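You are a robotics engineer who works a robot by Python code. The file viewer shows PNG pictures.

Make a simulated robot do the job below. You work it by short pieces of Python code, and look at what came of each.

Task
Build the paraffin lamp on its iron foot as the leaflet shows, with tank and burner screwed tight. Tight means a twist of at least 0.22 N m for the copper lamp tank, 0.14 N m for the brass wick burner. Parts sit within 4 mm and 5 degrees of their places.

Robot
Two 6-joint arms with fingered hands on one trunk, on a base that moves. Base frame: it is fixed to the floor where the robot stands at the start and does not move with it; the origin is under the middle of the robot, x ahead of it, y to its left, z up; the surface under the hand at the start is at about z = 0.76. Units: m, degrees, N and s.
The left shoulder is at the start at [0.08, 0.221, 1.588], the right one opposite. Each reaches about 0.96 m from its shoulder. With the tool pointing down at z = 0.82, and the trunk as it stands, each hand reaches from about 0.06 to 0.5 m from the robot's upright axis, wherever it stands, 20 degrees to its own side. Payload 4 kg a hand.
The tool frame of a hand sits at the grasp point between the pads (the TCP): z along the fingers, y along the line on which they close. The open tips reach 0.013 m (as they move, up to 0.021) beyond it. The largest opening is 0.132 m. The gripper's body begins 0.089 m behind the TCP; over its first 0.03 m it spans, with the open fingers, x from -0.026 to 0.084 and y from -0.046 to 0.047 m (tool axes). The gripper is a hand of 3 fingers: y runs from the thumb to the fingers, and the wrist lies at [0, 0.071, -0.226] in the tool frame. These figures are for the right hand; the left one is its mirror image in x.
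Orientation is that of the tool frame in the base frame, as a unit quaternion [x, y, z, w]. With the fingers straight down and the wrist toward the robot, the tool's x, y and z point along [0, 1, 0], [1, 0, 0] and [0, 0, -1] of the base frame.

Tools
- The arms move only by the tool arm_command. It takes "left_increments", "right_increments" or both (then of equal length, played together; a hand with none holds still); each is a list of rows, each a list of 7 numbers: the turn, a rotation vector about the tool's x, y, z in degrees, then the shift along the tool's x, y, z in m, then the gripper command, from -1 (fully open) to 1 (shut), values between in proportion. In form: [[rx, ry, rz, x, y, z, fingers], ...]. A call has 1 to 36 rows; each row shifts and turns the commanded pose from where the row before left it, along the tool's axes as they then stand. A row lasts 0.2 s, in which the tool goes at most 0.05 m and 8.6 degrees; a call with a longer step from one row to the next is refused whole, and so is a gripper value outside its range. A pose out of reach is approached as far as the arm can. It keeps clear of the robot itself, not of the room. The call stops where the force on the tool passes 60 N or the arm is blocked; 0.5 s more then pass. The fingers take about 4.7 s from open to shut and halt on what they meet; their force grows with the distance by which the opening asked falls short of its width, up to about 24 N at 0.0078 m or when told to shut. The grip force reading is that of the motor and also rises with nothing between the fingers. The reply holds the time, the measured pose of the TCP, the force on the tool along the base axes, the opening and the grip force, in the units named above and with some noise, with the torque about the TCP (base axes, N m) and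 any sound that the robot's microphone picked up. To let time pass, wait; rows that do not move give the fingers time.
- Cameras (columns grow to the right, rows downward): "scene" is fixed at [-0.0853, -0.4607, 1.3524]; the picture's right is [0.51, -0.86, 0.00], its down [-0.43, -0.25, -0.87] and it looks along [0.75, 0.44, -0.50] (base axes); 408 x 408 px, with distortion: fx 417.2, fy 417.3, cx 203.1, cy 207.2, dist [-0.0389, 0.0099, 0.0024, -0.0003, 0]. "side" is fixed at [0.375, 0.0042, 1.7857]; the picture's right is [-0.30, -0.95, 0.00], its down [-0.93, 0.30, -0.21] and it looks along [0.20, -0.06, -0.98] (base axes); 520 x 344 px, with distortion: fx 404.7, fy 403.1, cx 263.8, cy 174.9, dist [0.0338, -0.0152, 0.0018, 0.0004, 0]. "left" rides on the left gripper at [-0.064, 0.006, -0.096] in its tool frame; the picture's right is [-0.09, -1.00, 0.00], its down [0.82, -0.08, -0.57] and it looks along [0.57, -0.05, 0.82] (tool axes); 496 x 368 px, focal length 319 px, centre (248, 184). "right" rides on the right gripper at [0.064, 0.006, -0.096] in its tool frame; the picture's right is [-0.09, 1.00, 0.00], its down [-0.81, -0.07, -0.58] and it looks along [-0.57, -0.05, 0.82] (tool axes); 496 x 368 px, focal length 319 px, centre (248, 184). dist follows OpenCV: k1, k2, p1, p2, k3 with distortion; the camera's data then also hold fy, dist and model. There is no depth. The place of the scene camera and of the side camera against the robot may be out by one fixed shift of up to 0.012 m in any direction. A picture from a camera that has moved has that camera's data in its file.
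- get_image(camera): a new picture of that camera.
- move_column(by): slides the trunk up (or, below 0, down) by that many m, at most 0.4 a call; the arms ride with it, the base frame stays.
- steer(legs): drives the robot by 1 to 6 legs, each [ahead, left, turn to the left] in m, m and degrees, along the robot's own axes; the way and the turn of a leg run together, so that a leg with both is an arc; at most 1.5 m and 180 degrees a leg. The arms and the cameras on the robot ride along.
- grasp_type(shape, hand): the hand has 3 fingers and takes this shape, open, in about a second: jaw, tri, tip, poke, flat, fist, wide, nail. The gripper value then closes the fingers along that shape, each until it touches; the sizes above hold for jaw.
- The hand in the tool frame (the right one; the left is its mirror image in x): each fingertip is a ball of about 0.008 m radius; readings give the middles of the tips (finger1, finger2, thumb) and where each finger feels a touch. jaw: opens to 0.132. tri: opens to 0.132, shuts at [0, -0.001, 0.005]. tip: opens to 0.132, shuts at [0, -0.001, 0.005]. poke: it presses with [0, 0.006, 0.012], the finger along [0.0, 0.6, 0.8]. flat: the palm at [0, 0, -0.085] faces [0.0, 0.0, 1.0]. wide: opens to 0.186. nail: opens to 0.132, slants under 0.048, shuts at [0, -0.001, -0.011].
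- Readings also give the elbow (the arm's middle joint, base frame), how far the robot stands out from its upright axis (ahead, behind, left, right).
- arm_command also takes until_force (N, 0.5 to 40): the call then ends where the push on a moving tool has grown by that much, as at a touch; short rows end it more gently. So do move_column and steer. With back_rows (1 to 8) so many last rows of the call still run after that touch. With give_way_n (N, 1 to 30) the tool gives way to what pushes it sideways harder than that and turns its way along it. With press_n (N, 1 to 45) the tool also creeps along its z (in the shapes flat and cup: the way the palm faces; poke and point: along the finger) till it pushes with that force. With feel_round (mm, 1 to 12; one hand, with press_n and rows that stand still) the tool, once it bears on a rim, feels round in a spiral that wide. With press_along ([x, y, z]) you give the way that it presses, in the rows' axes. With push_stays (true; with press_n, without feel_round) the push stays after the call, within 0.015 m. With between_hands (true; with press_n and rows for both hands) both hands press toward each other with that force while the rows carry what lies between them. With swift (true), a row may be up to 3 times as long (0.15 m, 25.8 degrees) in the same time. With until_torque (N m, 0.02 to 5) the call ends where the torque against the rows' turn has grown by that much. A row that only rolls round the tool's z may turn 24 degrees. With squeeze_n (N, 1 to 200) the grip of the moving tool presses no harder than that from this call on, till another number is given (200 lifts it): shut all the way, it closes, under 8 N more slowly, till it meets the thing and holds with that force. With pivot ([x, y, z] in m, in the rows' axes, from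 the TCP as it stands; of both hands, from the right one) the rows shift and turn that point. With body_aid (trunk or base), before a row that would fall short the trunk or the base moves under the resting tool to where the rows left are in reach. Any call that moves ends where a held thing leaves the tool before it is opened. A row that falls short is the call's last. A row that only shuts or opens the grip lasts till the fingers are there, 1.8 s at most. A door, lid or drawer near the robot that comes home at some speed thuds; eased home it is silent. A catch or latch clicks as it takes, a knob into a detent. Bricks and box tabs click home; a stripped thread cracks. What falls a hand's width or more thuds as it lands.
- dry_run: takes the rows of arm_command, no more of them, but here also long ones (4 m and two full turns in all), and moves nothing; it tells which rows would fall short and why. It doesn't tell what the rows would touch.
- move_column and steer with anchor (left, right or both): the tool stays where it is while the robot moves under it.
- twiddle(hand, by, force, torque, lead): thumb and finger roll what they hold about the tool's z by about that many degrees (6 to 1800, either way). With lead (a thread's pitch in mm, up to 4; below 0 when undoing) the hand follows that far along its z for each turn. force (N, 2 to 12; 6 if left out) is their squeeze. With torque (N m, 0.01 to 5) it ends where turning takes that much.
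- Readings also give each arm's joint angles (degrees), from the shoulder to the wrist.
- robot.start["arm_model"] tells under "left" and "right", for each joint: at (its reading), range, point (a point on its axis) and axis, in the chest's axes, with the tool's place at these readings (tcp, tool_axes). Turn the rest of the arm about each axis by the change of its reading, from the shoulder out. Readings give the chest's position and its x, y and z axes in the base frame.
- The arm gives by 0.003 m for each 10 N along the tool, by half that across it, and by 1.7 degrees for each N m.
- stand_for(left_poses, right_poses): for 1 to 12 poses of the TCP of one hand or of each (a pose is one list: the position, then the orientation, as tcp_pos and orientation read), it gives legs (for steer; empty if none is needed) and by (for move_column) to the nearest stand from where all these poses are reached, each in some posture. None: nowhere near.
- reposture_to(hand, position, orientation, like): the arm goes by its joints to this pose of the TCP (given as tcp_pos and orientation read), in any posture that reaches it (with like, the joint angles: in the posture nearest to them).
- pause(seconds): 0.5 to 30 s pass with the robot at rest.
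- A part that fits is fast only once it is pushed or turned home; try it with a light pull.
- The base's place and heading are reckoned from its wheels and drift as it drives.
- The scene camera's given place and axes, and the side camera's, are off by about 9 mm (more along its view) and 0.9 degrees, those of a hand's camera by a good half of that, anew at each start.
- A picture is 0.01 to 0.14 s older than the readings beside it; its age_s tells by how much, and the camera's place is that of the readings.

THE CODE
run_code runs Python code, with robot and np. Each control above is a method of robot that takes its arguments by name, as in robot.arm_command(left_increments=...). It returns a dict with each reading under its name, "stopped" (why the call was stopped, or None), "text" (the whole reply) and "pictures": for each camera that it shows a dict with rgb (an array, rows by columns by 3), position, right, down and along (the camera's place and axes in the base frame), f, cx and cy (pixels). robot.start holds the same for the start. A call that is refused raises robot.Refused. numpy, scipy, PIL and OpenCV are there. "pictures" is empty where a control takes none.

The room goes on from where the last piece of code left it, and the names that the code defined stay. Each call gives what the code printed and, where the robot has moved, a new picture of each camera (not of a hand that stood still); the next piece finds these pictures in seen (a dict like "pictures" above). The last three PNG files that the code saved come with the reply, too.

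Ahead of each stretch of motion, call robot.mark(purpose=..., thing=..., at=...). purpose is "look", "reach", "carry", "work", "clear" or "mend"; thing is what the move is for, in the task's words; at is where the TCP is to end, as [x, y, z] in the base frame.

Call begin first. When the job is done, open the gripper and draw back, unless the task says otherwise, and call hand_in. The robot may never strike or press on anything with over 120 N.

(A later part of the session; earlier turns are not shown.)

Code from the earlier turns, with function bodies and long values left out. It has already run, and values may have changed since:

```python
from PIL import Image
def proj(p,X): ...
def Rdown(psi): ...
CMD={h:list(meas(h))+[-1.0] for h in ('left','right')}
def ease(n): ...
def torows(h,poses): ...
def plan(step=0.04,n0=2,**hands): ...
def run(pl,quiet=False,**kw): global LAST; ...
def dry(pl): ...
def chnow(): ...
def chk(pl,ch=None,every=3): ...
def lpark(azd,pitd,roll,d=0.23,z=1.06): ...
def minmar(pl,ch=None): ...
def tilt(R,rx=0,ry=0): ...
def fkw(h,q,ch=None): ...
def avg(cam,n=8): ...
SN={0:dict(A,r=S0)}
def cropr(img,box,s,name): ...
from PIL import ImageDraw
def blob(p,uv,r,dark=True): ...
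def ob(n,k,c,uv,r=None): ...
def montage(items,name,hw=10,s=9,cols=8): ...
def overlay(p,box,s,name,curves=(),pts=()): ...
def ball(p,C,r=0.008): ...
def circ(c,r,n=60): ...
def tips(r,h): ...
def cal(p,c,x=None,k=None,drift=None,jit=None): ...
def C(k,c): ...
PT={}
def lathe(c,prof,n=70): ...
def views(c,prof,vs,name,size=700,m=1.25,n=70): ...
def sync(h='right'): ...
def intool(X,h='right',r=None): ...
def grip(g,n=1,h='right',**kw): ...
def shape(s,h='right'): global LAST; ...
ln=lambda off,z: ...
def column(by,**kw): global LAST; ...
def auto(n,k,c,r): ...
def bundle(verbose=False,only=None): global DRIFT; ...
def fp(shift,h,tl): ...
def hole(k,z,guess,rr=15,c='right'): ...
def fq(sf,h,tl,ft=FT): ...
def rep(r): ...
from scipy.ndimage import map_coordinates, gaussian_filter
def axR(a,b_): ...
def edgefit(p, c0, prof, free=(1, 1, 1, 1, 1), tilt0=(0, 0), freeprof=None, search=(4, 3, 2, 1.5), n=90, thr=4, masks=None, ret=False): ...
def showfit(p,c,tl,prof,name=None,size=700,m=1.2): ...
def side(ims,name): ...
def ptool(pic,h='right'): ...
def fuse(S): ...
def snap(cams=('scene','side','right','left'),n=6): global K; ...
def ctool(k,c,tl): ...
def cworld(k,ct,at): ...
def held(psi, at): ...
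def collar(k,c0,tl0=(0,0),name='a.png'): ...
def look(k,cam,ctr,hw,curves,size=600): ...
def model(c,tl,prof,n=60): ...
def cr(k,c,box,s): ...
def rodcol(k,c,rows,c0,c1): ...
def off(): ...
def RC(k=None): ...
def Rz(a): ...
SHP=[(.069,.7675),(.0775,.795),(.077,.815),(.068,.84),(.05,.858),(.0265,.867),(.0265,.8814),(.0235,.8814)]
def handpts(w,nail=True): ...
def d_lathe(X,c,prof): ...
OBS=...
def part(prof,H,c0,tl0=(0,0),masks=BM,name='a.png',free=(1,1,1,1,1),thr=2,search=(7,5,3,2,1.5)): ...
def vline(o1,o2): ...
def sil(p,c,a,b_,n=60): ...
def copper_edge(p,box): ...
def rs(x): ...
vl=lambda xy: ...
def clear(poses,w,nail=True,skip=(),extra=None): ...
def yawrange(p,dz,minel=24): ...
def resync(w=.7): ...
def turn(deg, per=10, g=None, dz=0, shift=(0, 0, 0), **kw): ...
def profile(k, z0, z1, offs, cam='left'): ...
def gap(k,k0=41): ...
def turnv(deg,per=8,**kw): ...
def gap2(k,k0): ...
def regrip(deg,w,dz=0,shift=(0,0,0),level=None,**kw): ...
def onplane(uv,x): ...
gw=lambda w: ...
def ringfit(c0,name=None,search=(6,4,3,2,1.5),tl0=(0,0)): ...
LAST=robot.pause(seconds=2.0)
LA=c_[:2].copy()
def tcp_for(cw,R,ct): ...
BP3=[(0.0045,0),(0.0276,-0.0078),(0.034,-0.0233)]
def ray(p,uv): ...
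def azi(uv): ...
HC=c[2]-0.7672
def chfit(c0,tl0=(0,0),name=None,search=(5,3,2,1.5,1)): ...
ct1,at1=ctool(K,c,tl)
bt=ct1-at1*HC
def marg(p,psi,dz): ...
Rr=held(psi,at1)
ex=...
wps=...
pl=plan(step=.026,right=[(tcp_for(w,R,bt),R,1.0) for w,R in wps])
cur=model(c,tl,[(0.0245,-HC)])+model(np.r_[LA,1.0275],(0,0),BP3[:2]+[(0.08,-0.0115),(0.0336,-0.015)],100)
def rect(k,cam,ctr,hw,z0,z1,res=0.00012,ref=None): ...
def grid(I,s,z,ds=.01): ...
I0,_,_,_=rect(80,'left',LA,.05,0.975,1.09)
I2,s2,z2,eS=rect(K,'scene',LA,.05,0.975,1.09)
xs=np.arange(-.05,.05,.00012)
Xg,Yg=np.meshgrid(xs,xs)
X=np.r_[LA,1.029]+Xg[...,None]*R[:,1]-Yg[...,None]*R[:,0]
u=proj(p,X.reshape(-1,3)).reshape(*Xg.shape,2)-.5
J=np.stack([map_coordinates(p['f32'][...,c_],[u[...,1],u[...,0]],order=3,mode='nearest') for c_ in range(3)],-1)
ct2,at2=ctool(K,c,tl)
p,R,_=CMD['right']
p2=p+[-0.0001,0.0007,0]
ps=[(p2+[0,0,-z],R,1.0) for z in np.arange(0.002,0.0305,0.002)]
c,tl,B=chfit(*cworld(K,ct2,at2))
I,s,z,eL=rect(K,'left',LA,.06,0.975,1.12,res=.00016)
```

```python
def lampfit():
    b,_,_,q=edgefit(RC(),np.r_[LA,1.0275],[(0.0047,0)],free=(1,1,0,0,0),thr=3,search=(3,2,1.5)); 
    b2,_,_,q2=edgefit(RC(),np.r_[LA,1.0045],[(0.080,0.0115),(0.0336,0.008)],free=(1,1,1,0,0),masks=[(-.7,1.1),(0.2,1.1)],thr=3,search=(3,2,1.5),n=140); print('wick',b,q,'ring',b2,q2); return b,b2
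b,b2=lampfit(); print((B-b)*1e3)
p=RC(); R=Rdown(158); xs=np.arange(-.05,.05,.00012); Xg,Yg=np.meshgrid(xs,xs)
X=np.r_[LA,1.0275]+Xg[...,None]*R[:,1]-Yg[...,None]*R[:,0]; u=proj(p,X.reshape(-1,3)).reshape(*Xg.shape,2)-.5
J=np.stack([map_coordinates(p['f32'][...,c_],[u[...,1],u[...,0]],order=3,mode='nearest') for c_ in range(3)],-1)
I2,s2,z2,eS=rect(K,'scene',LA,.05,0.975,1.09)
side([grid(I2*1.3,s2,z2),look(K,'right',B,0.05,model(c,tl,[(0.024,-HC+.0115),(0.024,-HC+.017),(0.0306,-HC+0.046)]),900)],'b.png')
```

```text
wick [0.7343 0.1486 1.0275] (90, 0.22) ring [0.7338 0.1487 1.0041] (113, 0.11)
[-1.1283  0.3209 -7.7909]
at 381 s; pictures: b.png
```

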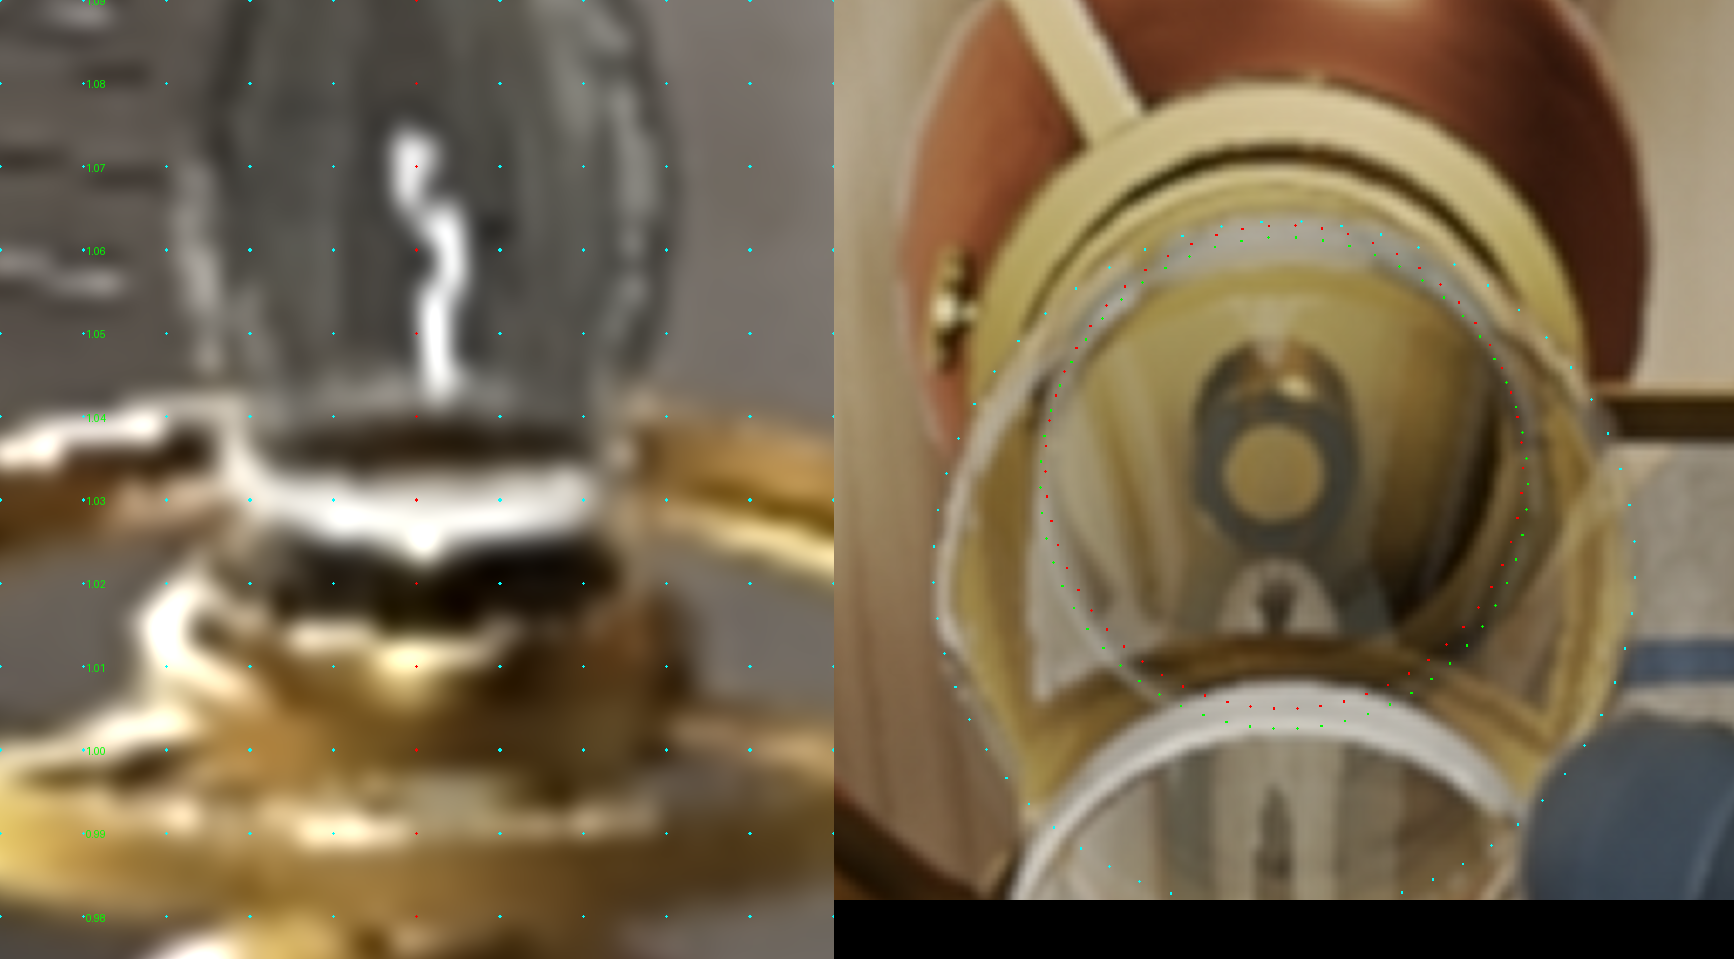

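```python
ct2,at2=ctool(K,c,tl)
p,R,_=CMD['right']; p2=p+[0.0015,0.0,0]
ps=[(p+[0.0008,0,0.0008],R,1.0),(p2+[0,0,0.0008],R,1.0)]+[(p2+[0,0,-z],R,1.0) for z in np.r_[0.0,np.arange(0.0015,0.0215,0.002)]]
r=run(({'right':ps},{'right':torows('right',ps)}),until_force=3.5)
snap(); print(LAST['right_fingertips'],LAST.get('right_touch'))
c,tl,B=chfit(*cworld(K,ct2,at2)); b,b2=lampfit(); print((B-b)*1e3)
I,s,z,eL=rect(K,'left',LA,.06,0.975,1.12,res=.00016)
side([grid(I,s,z),look(K,'right',B,0.09,[],900)],'c.png')
```

```text
right pos [0.7361 0.1505 1.1344] yaw 158.0 z [-0.011  -0.0123 -0.9999] w 0.0292 grip 8.8 F [-0.1, -0.3, 0.7] M [0.0, -0.02, 0.0]
t 383.7 stopped stopped in row 13 (right hand): the force on the tool changed by as much as was asked; the commanded pose now lies on the row's line, as far along as the tool got {'right_touch': [[0.0082, 0.0166, 0.0052], [-0.0077, 0.0162, 0.0054], [0.0007, -0.0162, 0.0039]], "right joints allow a turn about the tool's z of": [50.0, -40.0], 'stopped in row 13 (right hand)': "the force on the tool changed by as much as was asked; the commanded pose now lies on the row's line, as far along as the tool got"}
snap 83 pos [0.7366 0.1506 1.1351] meas-cmd mm [0.5 0.1 0.7] [ 0.08 -0.03  0.03]
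[[0.0125, 0.0225, 0.005], [-0.0119, 0.0209, 0.0049], [-0.0001, -0.0225, 0.0045]] [[0.0082, 0.0166, 0.0052], [-0.0077, 0.0162, 0.0054], [0.0007, -0.0162, 0.0039]]
chimney top [0.7361 0.1504 1.1854] bottom [0.7347 0.1488 1.0056] tilt [-0.5   0.44] (213, 0.28) tool (array([ 0.0011,  0.0006, -0.0503]), array([ 0.0032,  0.0017, -1.    ]))
wick [0.7344 0.1492 1.0275] (87, 0.26) ring [0.7342 0.1495 1.0035] (113, 0.12)
[  0.2904  -0.4091 -21.8928]
at 384 s; pictures: scene, right, side, c.png
```

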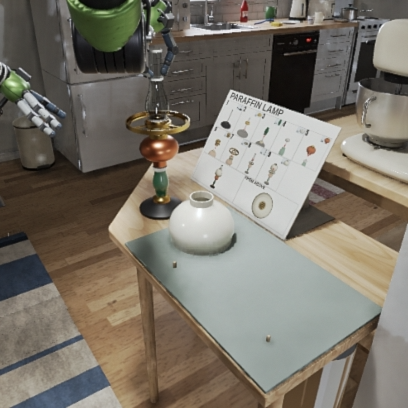

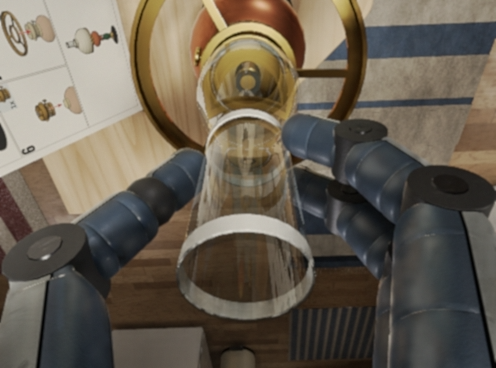

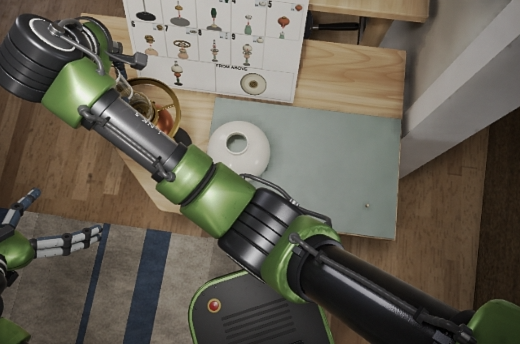

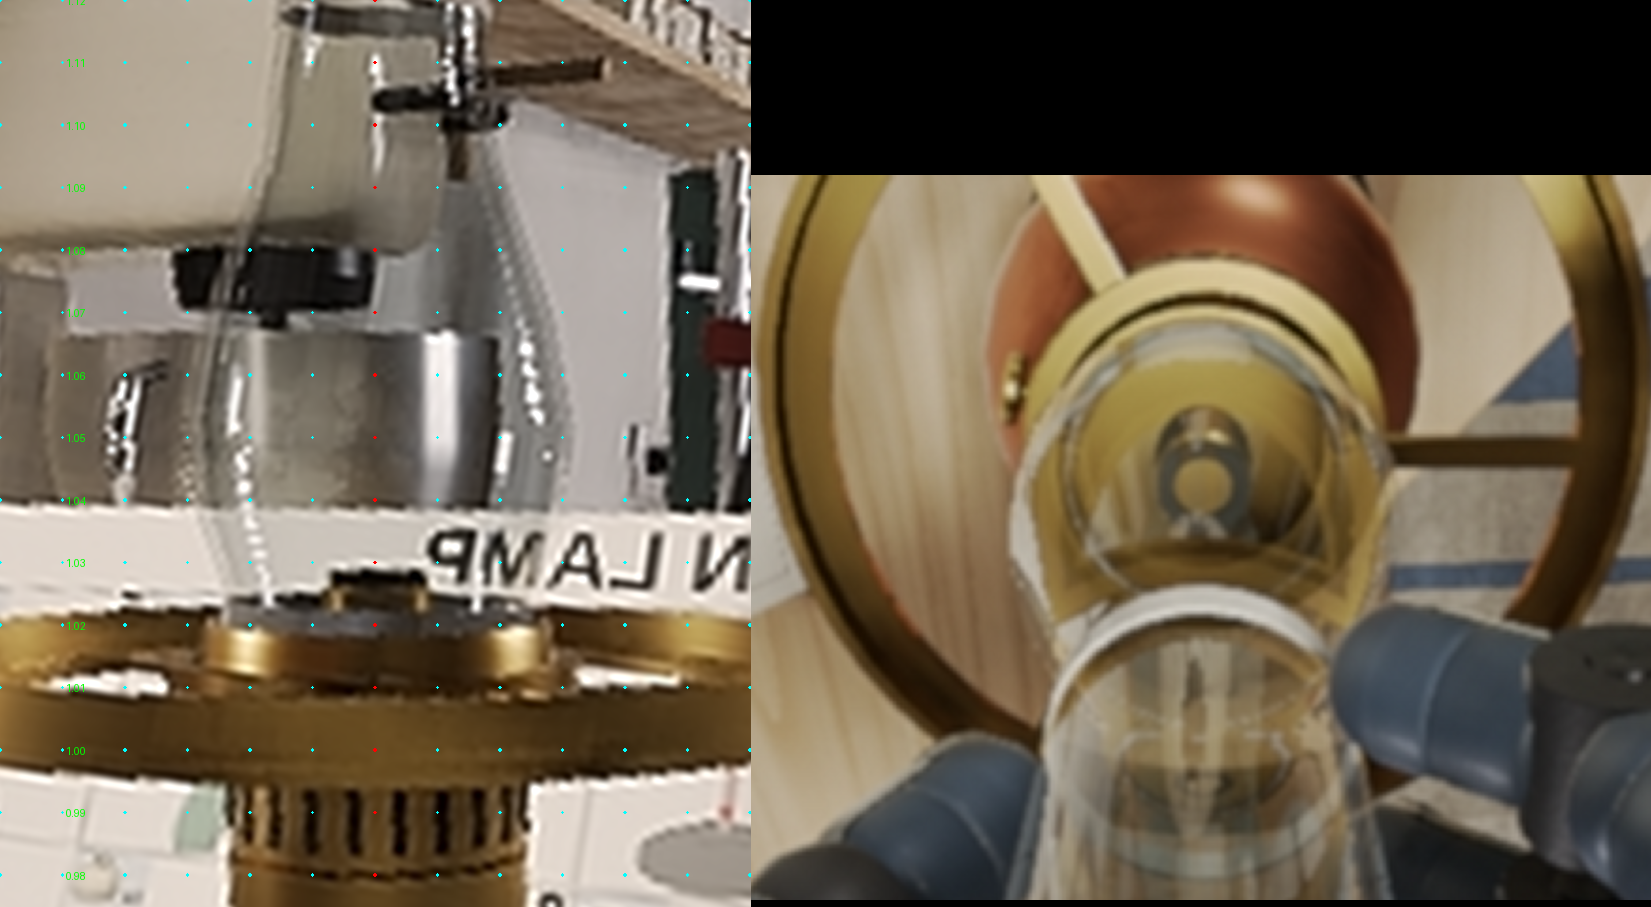

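```python
print(SHP)
OBS['chim']=(LA.copy(),[(0.025,1.005),(0.031,1.05),(0.018,1.11),(0.018,1.186)])
sh=PT['shade'].copy()
for k in (77,80):
    s_,_,pr,q=edgefit(RC(k),sh,[(0.0265,0),(0.0235,0)],free=(1,1,0,0,0),freeprof=[(1,0),(1,0)],thr=3,search=(4,3,2,1.5)); print(k,s_,pr[:,0],q)
robot.mark(purpose='clear',thing='glass chimney',at=[0.715,0.095,1.135])
r=grip(gw(.062),1); sync()
p0,R0,_=CMD['right']; psi=160
pl=plan(step=.035,right=[(p0+R0[:,0]*0.055,Rdown(158),gw(.066)),((0.675,0.012,1.07),psi,gw(.07)),((sh[0],sh[1],0.98),psi,gw(.07)),((sh[0],sh[1],0.908),psi,gw(.07))])
print(minmar(pl),clear(pl[0]['right'],.062,nail=False),clear(pl[0]['right'],.07,nail=False))
t=robot.dry_run(right_increments=pl[1]['right'])['text']; print(t)
snap(); c,tl,B=chfit(c,tl)
if t.startswith('every') and not LAST.get('right_touch') and abs(np.degrees(tl)).max()<2:
    robot.mark(purpose='reach',thing='white lamp shade',at=[float(sh[0]),float(sh[1]),0.881])
    r=run(pl); snap(); print(LAST['right_fingertips'],LAST.get('right_touch'))
    s_,_,pr,q=edgefit(RC(),sh,[(0.0265,0),(0.0235,0)],free=(1,1,0,0,0),freeprof=[(1,0),(1,0)],thr=3,search=(5,4,3,2,1.5)); print(s_,pr[:,0],q)
    overlay(RC(),(0,0,496,368),3,'a.png',model(s_,(0,0),pr))
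```

```text
[(0.069, 0.7675), (0.0775, 0.795), (0.077, 0.815), (0.068, 0.84), (0.05, 0.858), (0.0265, 0.867), (0.0265, 0.8814), (0.0235, 0.8814)]
77 [ 0.6608 -0.0218  0.8814] [0.0247 0.0247] (180, 0.1)
80 [ 0.6595 -0.0201  0.8814] [0.0264 0.0228] (69, 0.32)
right pos [0.7355 0.1496 1.1344] yaw 158.1 z [-0.0105 -0.0095 -0.9999] w 0.0611 grip 0.1 F [-0.8, 0.5, 0.4] M [-0.03, -0.01, 0.01]
t 385.1 stopped None {'left_mean force': [-0.03, -0.08, -0.04], 'right_mean force': [-0.07, 0.07, 0.1], "right joints allow a turn about the tool's z of": [50.0, -40.0]}
[('right', 14, np.float64(22.5), np.float64(0.0001), array([ -22.,    3.,    0.,   85.,  -30.,  -60., -130.]))] {'shade': 14, 'chim': 10, 'lamp': 97, 'ring': 58, 'leaflet': 168, 'wall': 345} {'shade': 16, 'chim': 14, 'lamp': 98, 'ring': 58, 'leaflet': 165, 'wall': 345}
every row is in reach
right fingertips at the last pose, as now bent (base frame): [[0.619, -0.02, 0.904], [0.628, 0.003, 0.904], [0.697, -0.035, 0.905]]
snap 84 pos [0.7355 0.1497 1.1348] meas-cmd mm [0.  0.1 0.4] [-0.02 -0.03 -0.06]
chimney top [0.7373 0.1558 1.1811] bottom [0.7319 0.1473 1.0016] tilt [-2.73  1.72] (146, 0.31) tool (array([-0.0058,  0.0008, -0.0464]), array([-0.0426, -0.0047, -0.9991]))
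at 385 s; pictures: scene, right, side
```

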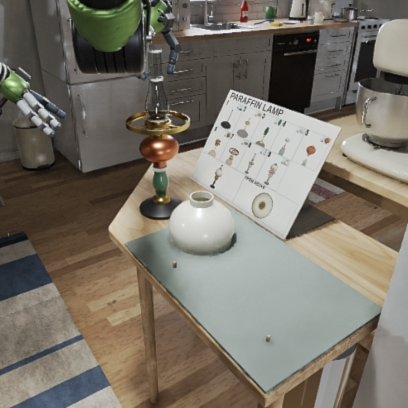

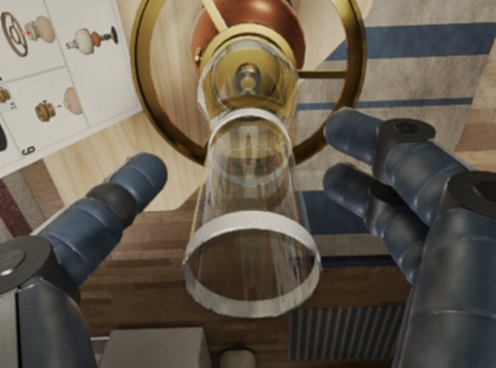

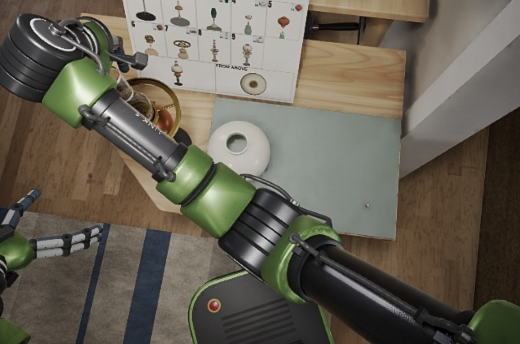

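```python
c,tl,B=chfit(np.r_[0.7335,0.149,1.1845],(0,0),name='b.png',search=(8,5,3,2,1.5,1))
I,s,z,eL=rect(K,'left',LA,.06,0.975,1.16,res=.0002); I2,s2,z2,eS=rect(K,'scene',LA,.06,0.975,1.20,res=.00025)
side([grid(I,s,z),grid(I2*1.3,s2,z2)],'c.png')
if abs(np.degrees(tl)).max()<1.2:
    CT=c.copy()
    robot.mark(purpose='reach',thing='white lamp shade',at=[float(sh[0]),float(sh[1]),0.881])
    r=run(pl); snap(); print(LAST['right_fingertips'],LAST.get('right_touch'))
    s_,_,pr,q=edgefit(RC(),sh,[(0.0265,0),(0.0235,0)],free=(1,1,0,0,0),freeprof=[(1,0),(1,0)],masks=[(-1.1,0),(0,1.1)],thr=3,search=(5,4,3,2,1.5)); print(s_,pr[:,0],q)
    overlay(RC(),(0,0,496,368),3,'a.png',model(s_,(0,0),pr))
```

```text
chimney top [0.7333 0.1495 1.1849] bottom [0.7337 0.1496 1.005 ] tilt [ 0.03 -0.13] (201, 0.22) tool (array([ 0.0017,  0.0023, -0.0501]), array([ 0.0143,  0.0073, -0.9999]))
right pos [ 0.6586 -0.0204  0.91  ] yaw 159.8 z [ 0.0006 -0.0044 -1.    ] w 0.0688 grip 0.2 F [-0.3, -0.6, -0.4] M [0.0, 0.0, 0.02]
t 388.5 stopped None {"right joints allow a turn about the tool's z of": [110.0, -30.0]}
snap 85 pos [ 0.6589 -0.0208  0.9094] meas-cmd mm [0.2 0.5 1.4] [-0.22 -0.14 -0.25]
[[0.0124, 0.0422, 0.0055], [-0.0124, 0.0421, 0.0048], [-0.0007, -0.0446, 0.0044]] None
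[ 0.6608 -0.0202  0.8814] [0.0282 0.025 ] (87, 0.1)
at 388 s; pictures: scene, right, side, b.png, c.png, a.png
```

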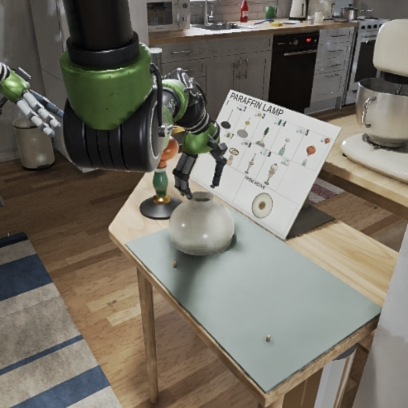

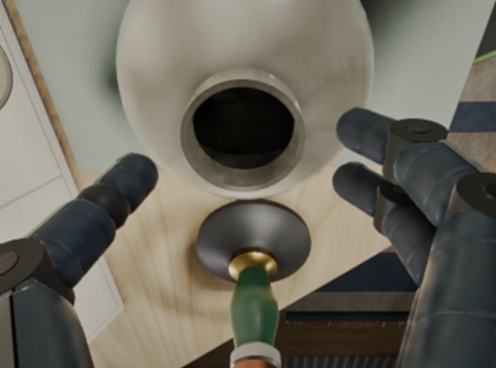

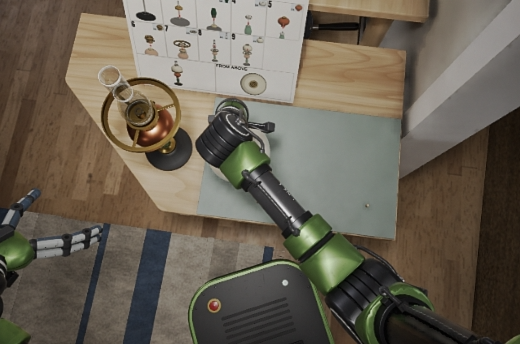

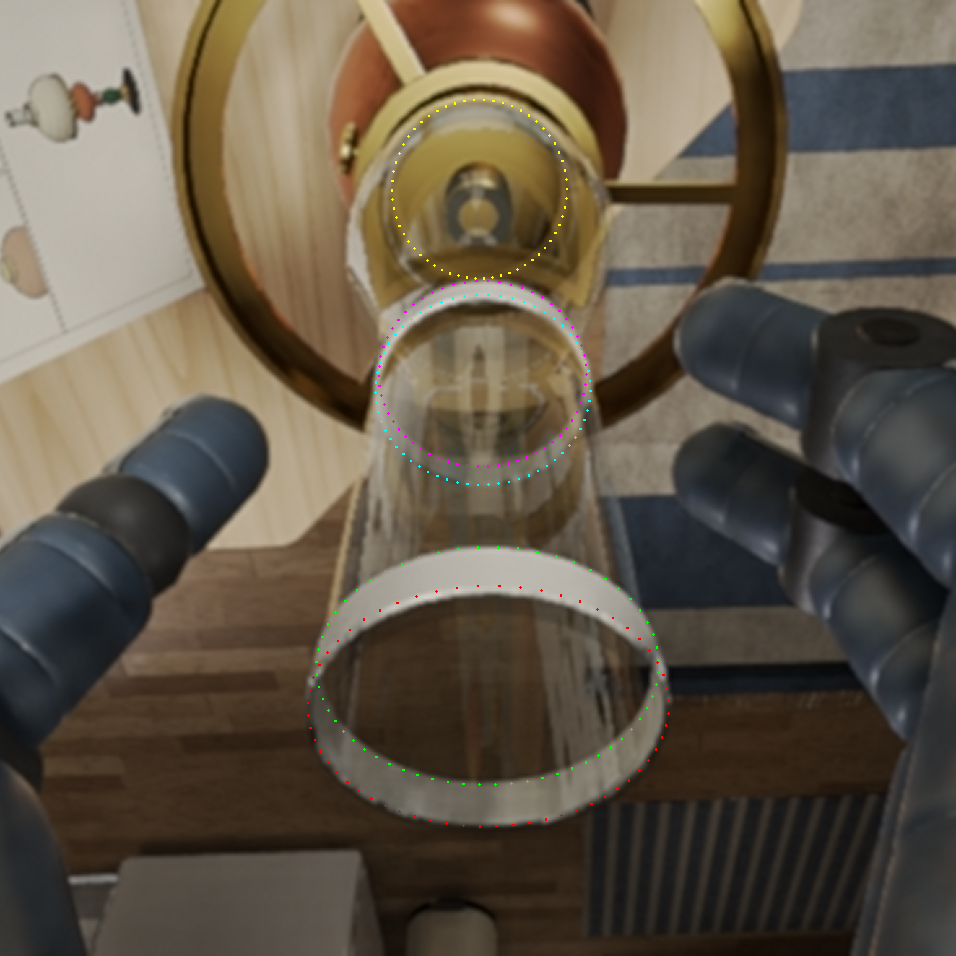

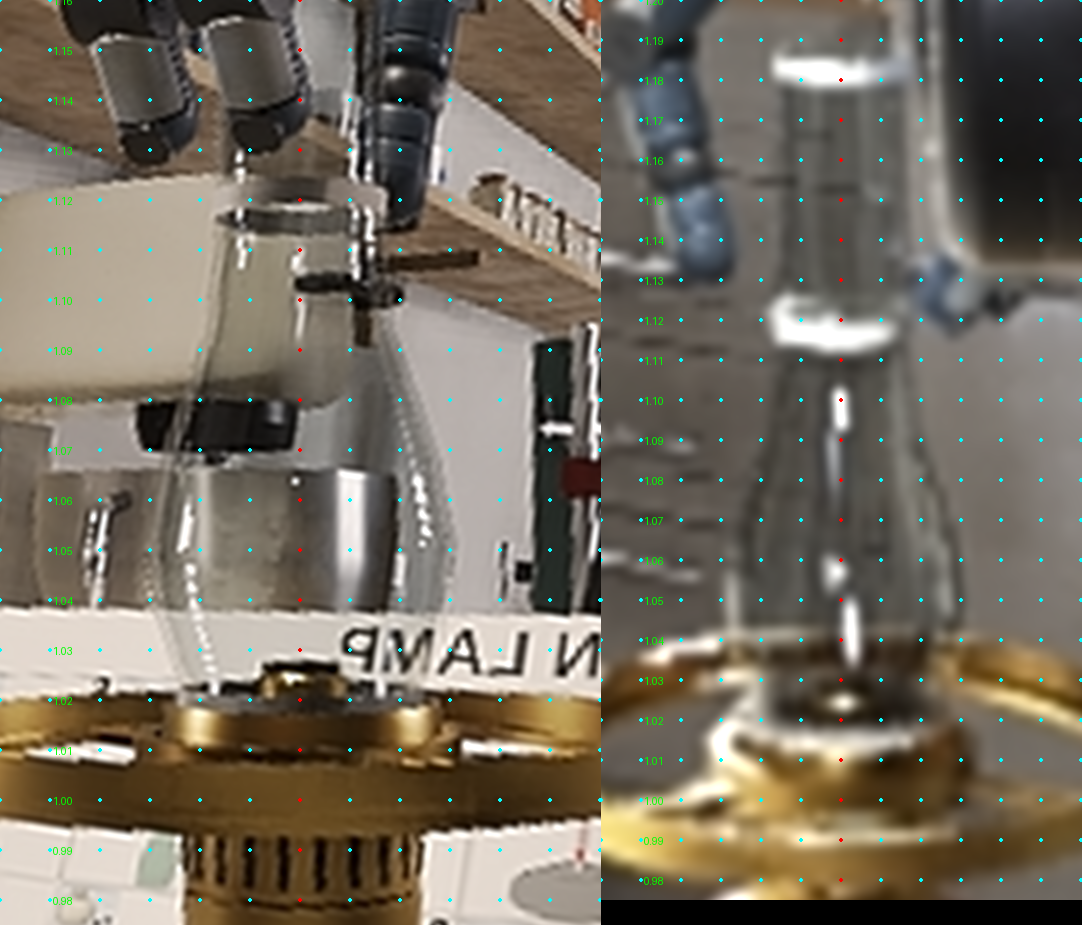

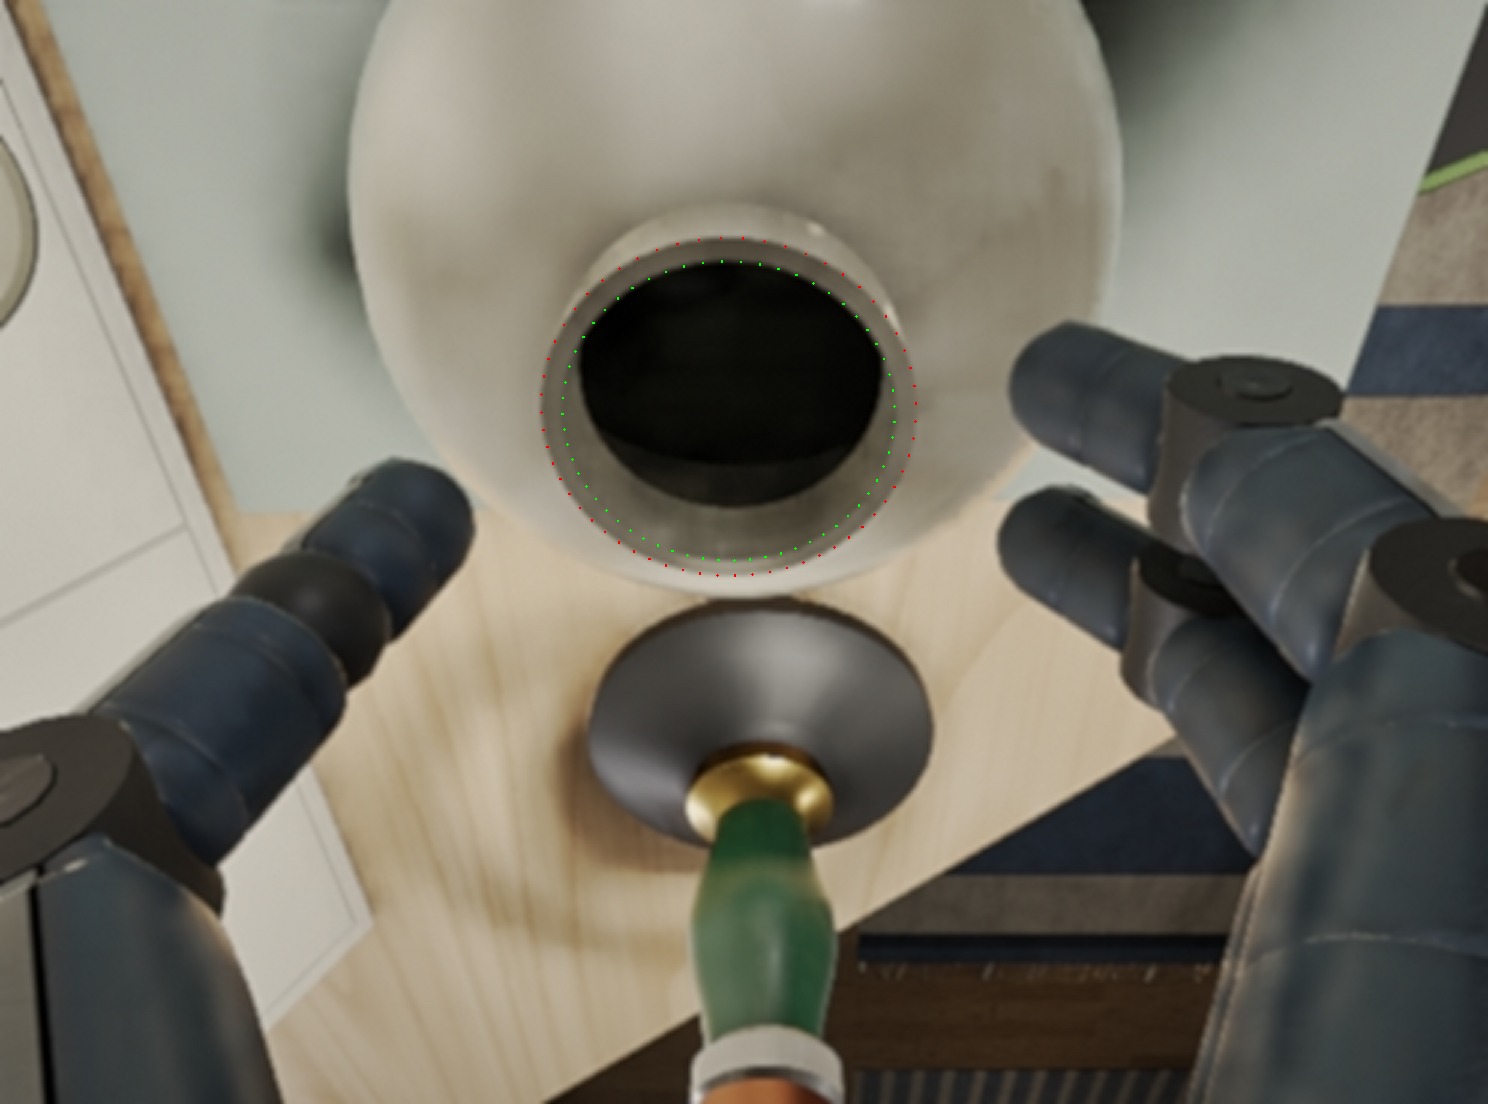

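```python
sh=s_.copy()
NP_=[(0.028,0),(0.025,0),(0.028,-0.0125),(0.025,-0.015)]; NM=[None,(0,1.1),(.4,1.1),(-1.1,-.3)]
ims=[]
for k in (85,77):
    s2_,_,pr,q=edgefit(RC(k),sh,NP_,free=(1,1,1,0,0),freeprof=[(0,0),(1,0),(0,1),(0,1)],masks=NM,thr=2,search=(4,3,2,1.5)); print(k,s2_,pr.tolist(),q)
    ims.append(showfit(RC(k),s2_,(0,0),pr,None,600,1.6))
I2,s2,z2,eS=rect(64,'scene',sh,.09,0.75,0.90,res=.00025)
side(ims+[grid(I2,s2,z2)],'b.png')
for k in sorted(SN):
    for cam in ('left','right'):
        if cam in SN[k]:
            p=C(k,cam); u=proj(p,sh)[0]; v=sh-p['position']; d=v@p['along']
            if d>0 and 30<u[0]<466 and 30<u[1]<338 and abs(np.degrees(np.arcsin(v[2]/np.linalg.norm(v))))<14: print(k,cam,u.round(),round(np.linalg.norm(v),3),np.degrees(np.arcsin(v[2]/np.linalg.norm(v))).round())
```

```text
85 [ 0.6605 -0.0208  0.8825] [[0.028, 0.0], [0.024800228605788278, 0.0], [0.028, -0.016549355178107964], [0.025, -0.016484100245015405]] (201, 0.1)
77 [ 0.66   -0.0215  0.8821] [[0.028, 0.0], [0.02444097971044029, 0.0], [0.028, -0.015787956399508713], [0.025, -0.016568354544357594]] (201, 0.1)
21 left [110. 179.] 0.463 -7.0
22 left [110. 179.] 0.463 -7.0
23 left [109. 179.] 0.464 -7.0
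24 left [110. 179.] 0.464 -7.0
25 left [111. 179.] 0.463 -7.0
26 left [111. 179.] 0.463 -7.0
27 left [110. 179.] 0.463 -7.0
29 left [110. 179.] 0.463 -7.0
30 left [110. 179.] 0.463 -7.0
31 left [110. 179.] 0.463 -7.0
32 left [ 91. 262.] 0.463 6.0
35 left [115. 160.] 0.467 -11.0
36 left [115. 160.] 0.467 -11.0
37 left [115. 160.] 0.467 -11.0
38 left [115. 160.] 0.467 -11.0
40 left [115. 160.] 0.467 -11.0
41 left [115. 160.] 0.467 -11.0
42 left [115. 160.] 0.467 -11.0
43 left [115. 160.] 0.467 -11.0
44 left [115. 160.] 0.467 -11.0
45 left [115. 160.] 0.468 -11.0
46 left [115. 160.] 0.467 -11.0
47 left [115. 160.] 0.467 -11.0
48 left [115. 160.] 0.467 -11.0
49 left [115. 160.] 0.468 -11.0
50 left [115. 160.] 0.467 -11.0
51 left [115. 160.] 0.468 -11.0
at 388 s; pictures: b.png
```

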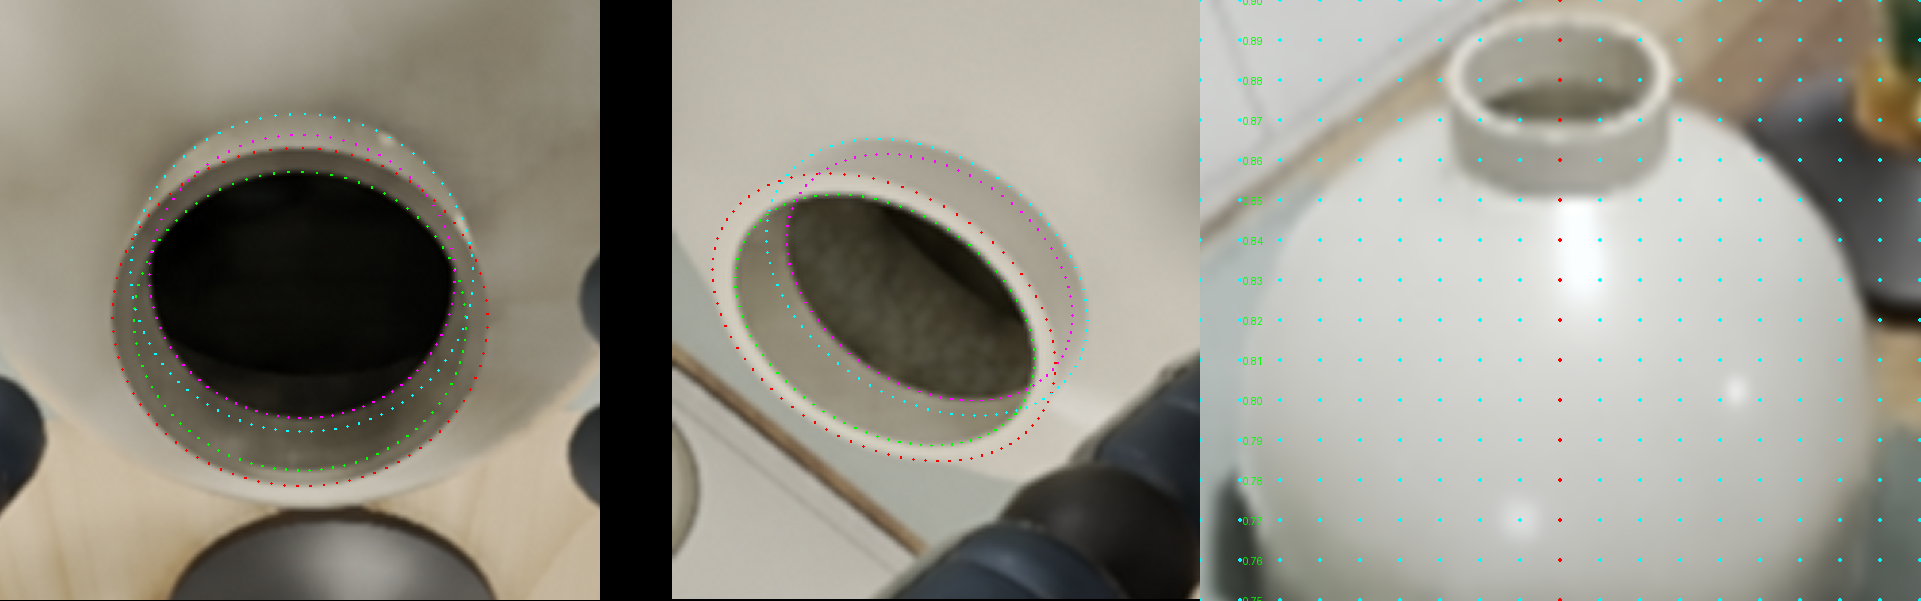

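```python
sh=np.array([0.6605,-0.0208,0.8822]); HS=0.115
NP_=[(0.028,0),(0.0248,0),(0.028,-0.0163),(0.025,-0.0165)]
def shfit(c0,tl0=(0,0),name=None,search=(5,3,2,1.5)):
    c,tl,pr,q=edgefit(RC(),c0,NP_,tilt0=tl0,masks=NM,thr=2,search=search,n=140); B=c-axR(*tl)[:,2]*HS
    print('shade top',c,'bottom',B,'tilt',np.degrees(tl).round(2),q,'tool',ctool(K,c,tl))
    if name: overlay(RC(),(0,0,496,368),2.6,name,model(c,tl,NP_+[(0.074,-HS)]))
    return c,tl,B
resync()
xy=(sh-0.001*Rdown(psi)[:,1])[:2]
r=run(plan(step=.008,right=[((xy[0],xy[1],0.897),psi,gw(.07)),((xy[0],xy[1],0.8805),psi,gw(.07))]))
snap(); print(LAST.get('right_touch'))
c,tl,B=shfit(sh); ct0,at0=ctool(K,c,tl)
if abs(ct0[0])<.0025 and abs(ct0[1]-.001)<.0025 and abs(ct0[2]+.0017)<.002:
    p,R,g=CMD['right']; p=p+R@[ct0[0]-.0005,ct0[1]-.001,0]*.8
    ps=[(p,R,gw(.064))]+[(p,R,1.0)]*2
    r=run(({'right':ps},{'right':torows('right',ps)}),squeeze_n=15)
    snap(); print(LAST['right_fingertips'],LAST.get('right_touch'),LAST['trunk travel left (down, up)'])
    c,tl,B=shfit(c,name='a.png'); ct0,at0=ctool(K,c,tl)
```

```text
right pos [ 0.663  -0.0215  0.8806] yaw 160.2 z [ 0.0007 -0.0044 -1.    ] w 0.0688 grip 0.1 F [0.4, 0.5, -0.4] M [0.02, 0.04, 0.0]
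t 390.0 stopped None {"right joints allow a turn about the tool's z of": [320.0, -30.0]}
snap 86 pos [ 0.6622 -0.0208  0.8804] meas-cmd mm [ 0.7  0.3 -0.1] [-0.18 -0.03  0.17]
None
shade top [ 0.6608 -0.0207  0.8816] bottom [ 0.6608 -0.0205  0.7666] tilt [0.08 0.02] (306, 0.11) tool (array([ 0.0003,  0.0013, -0.0012]), array([ 0.0039, -0.0023, -1.    ]))
right pos [ 0.6632 -0.0215  0.8801] yaw 160.2 z [-0.0005 -0.0028 -1.    ] w 0.0487 grip 14.7 F [1.0, -0.4, 0.3] M [0.05, 0.07, 0.03]
t 391.7 stopped None {'left_mean force': [-0.01, -0.24, 0.3], 'right_mean force': [0.67, -0.31, -0.2], 'right_touch': [[0.0101, 0.0268, 0.0053], [-0.0098, 0.0274, 0.0051], [0.0008, -0.026, 0.0035]], "right joints allow a turn about the tool's z of": [320.0, -30.0]}
snap 87 pos [ 0.6625 -0.0213  0.8806] meas-cmd mm [ 1.2 -0.4  0.1] [-0.13 -0.    0.23]
[[0.0122, 0.0327, 0.0044], [-0.0119, 0.0319, 0.0054], [-0.0001, -0.0326, 0.003]] [[0.0101, 0.0268, 0.0053], [-0.0098, 0.0274, 0.0051], [0.0008, -0.026, 0.0035]] [-0.806, 0.034]
shade top [ 0.6606 -0.0216  0.8825] bottom [ 0.6605 -0.0217  0.7675] tilt [-0.05  0.01] (296, 0.19) tool (array([ 0.0009,  0.0017, -0.0019]), array([ 0.0011, -0.0007, -1.    ]))
at 392 s; pictures: scene, right, side, a.png
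```

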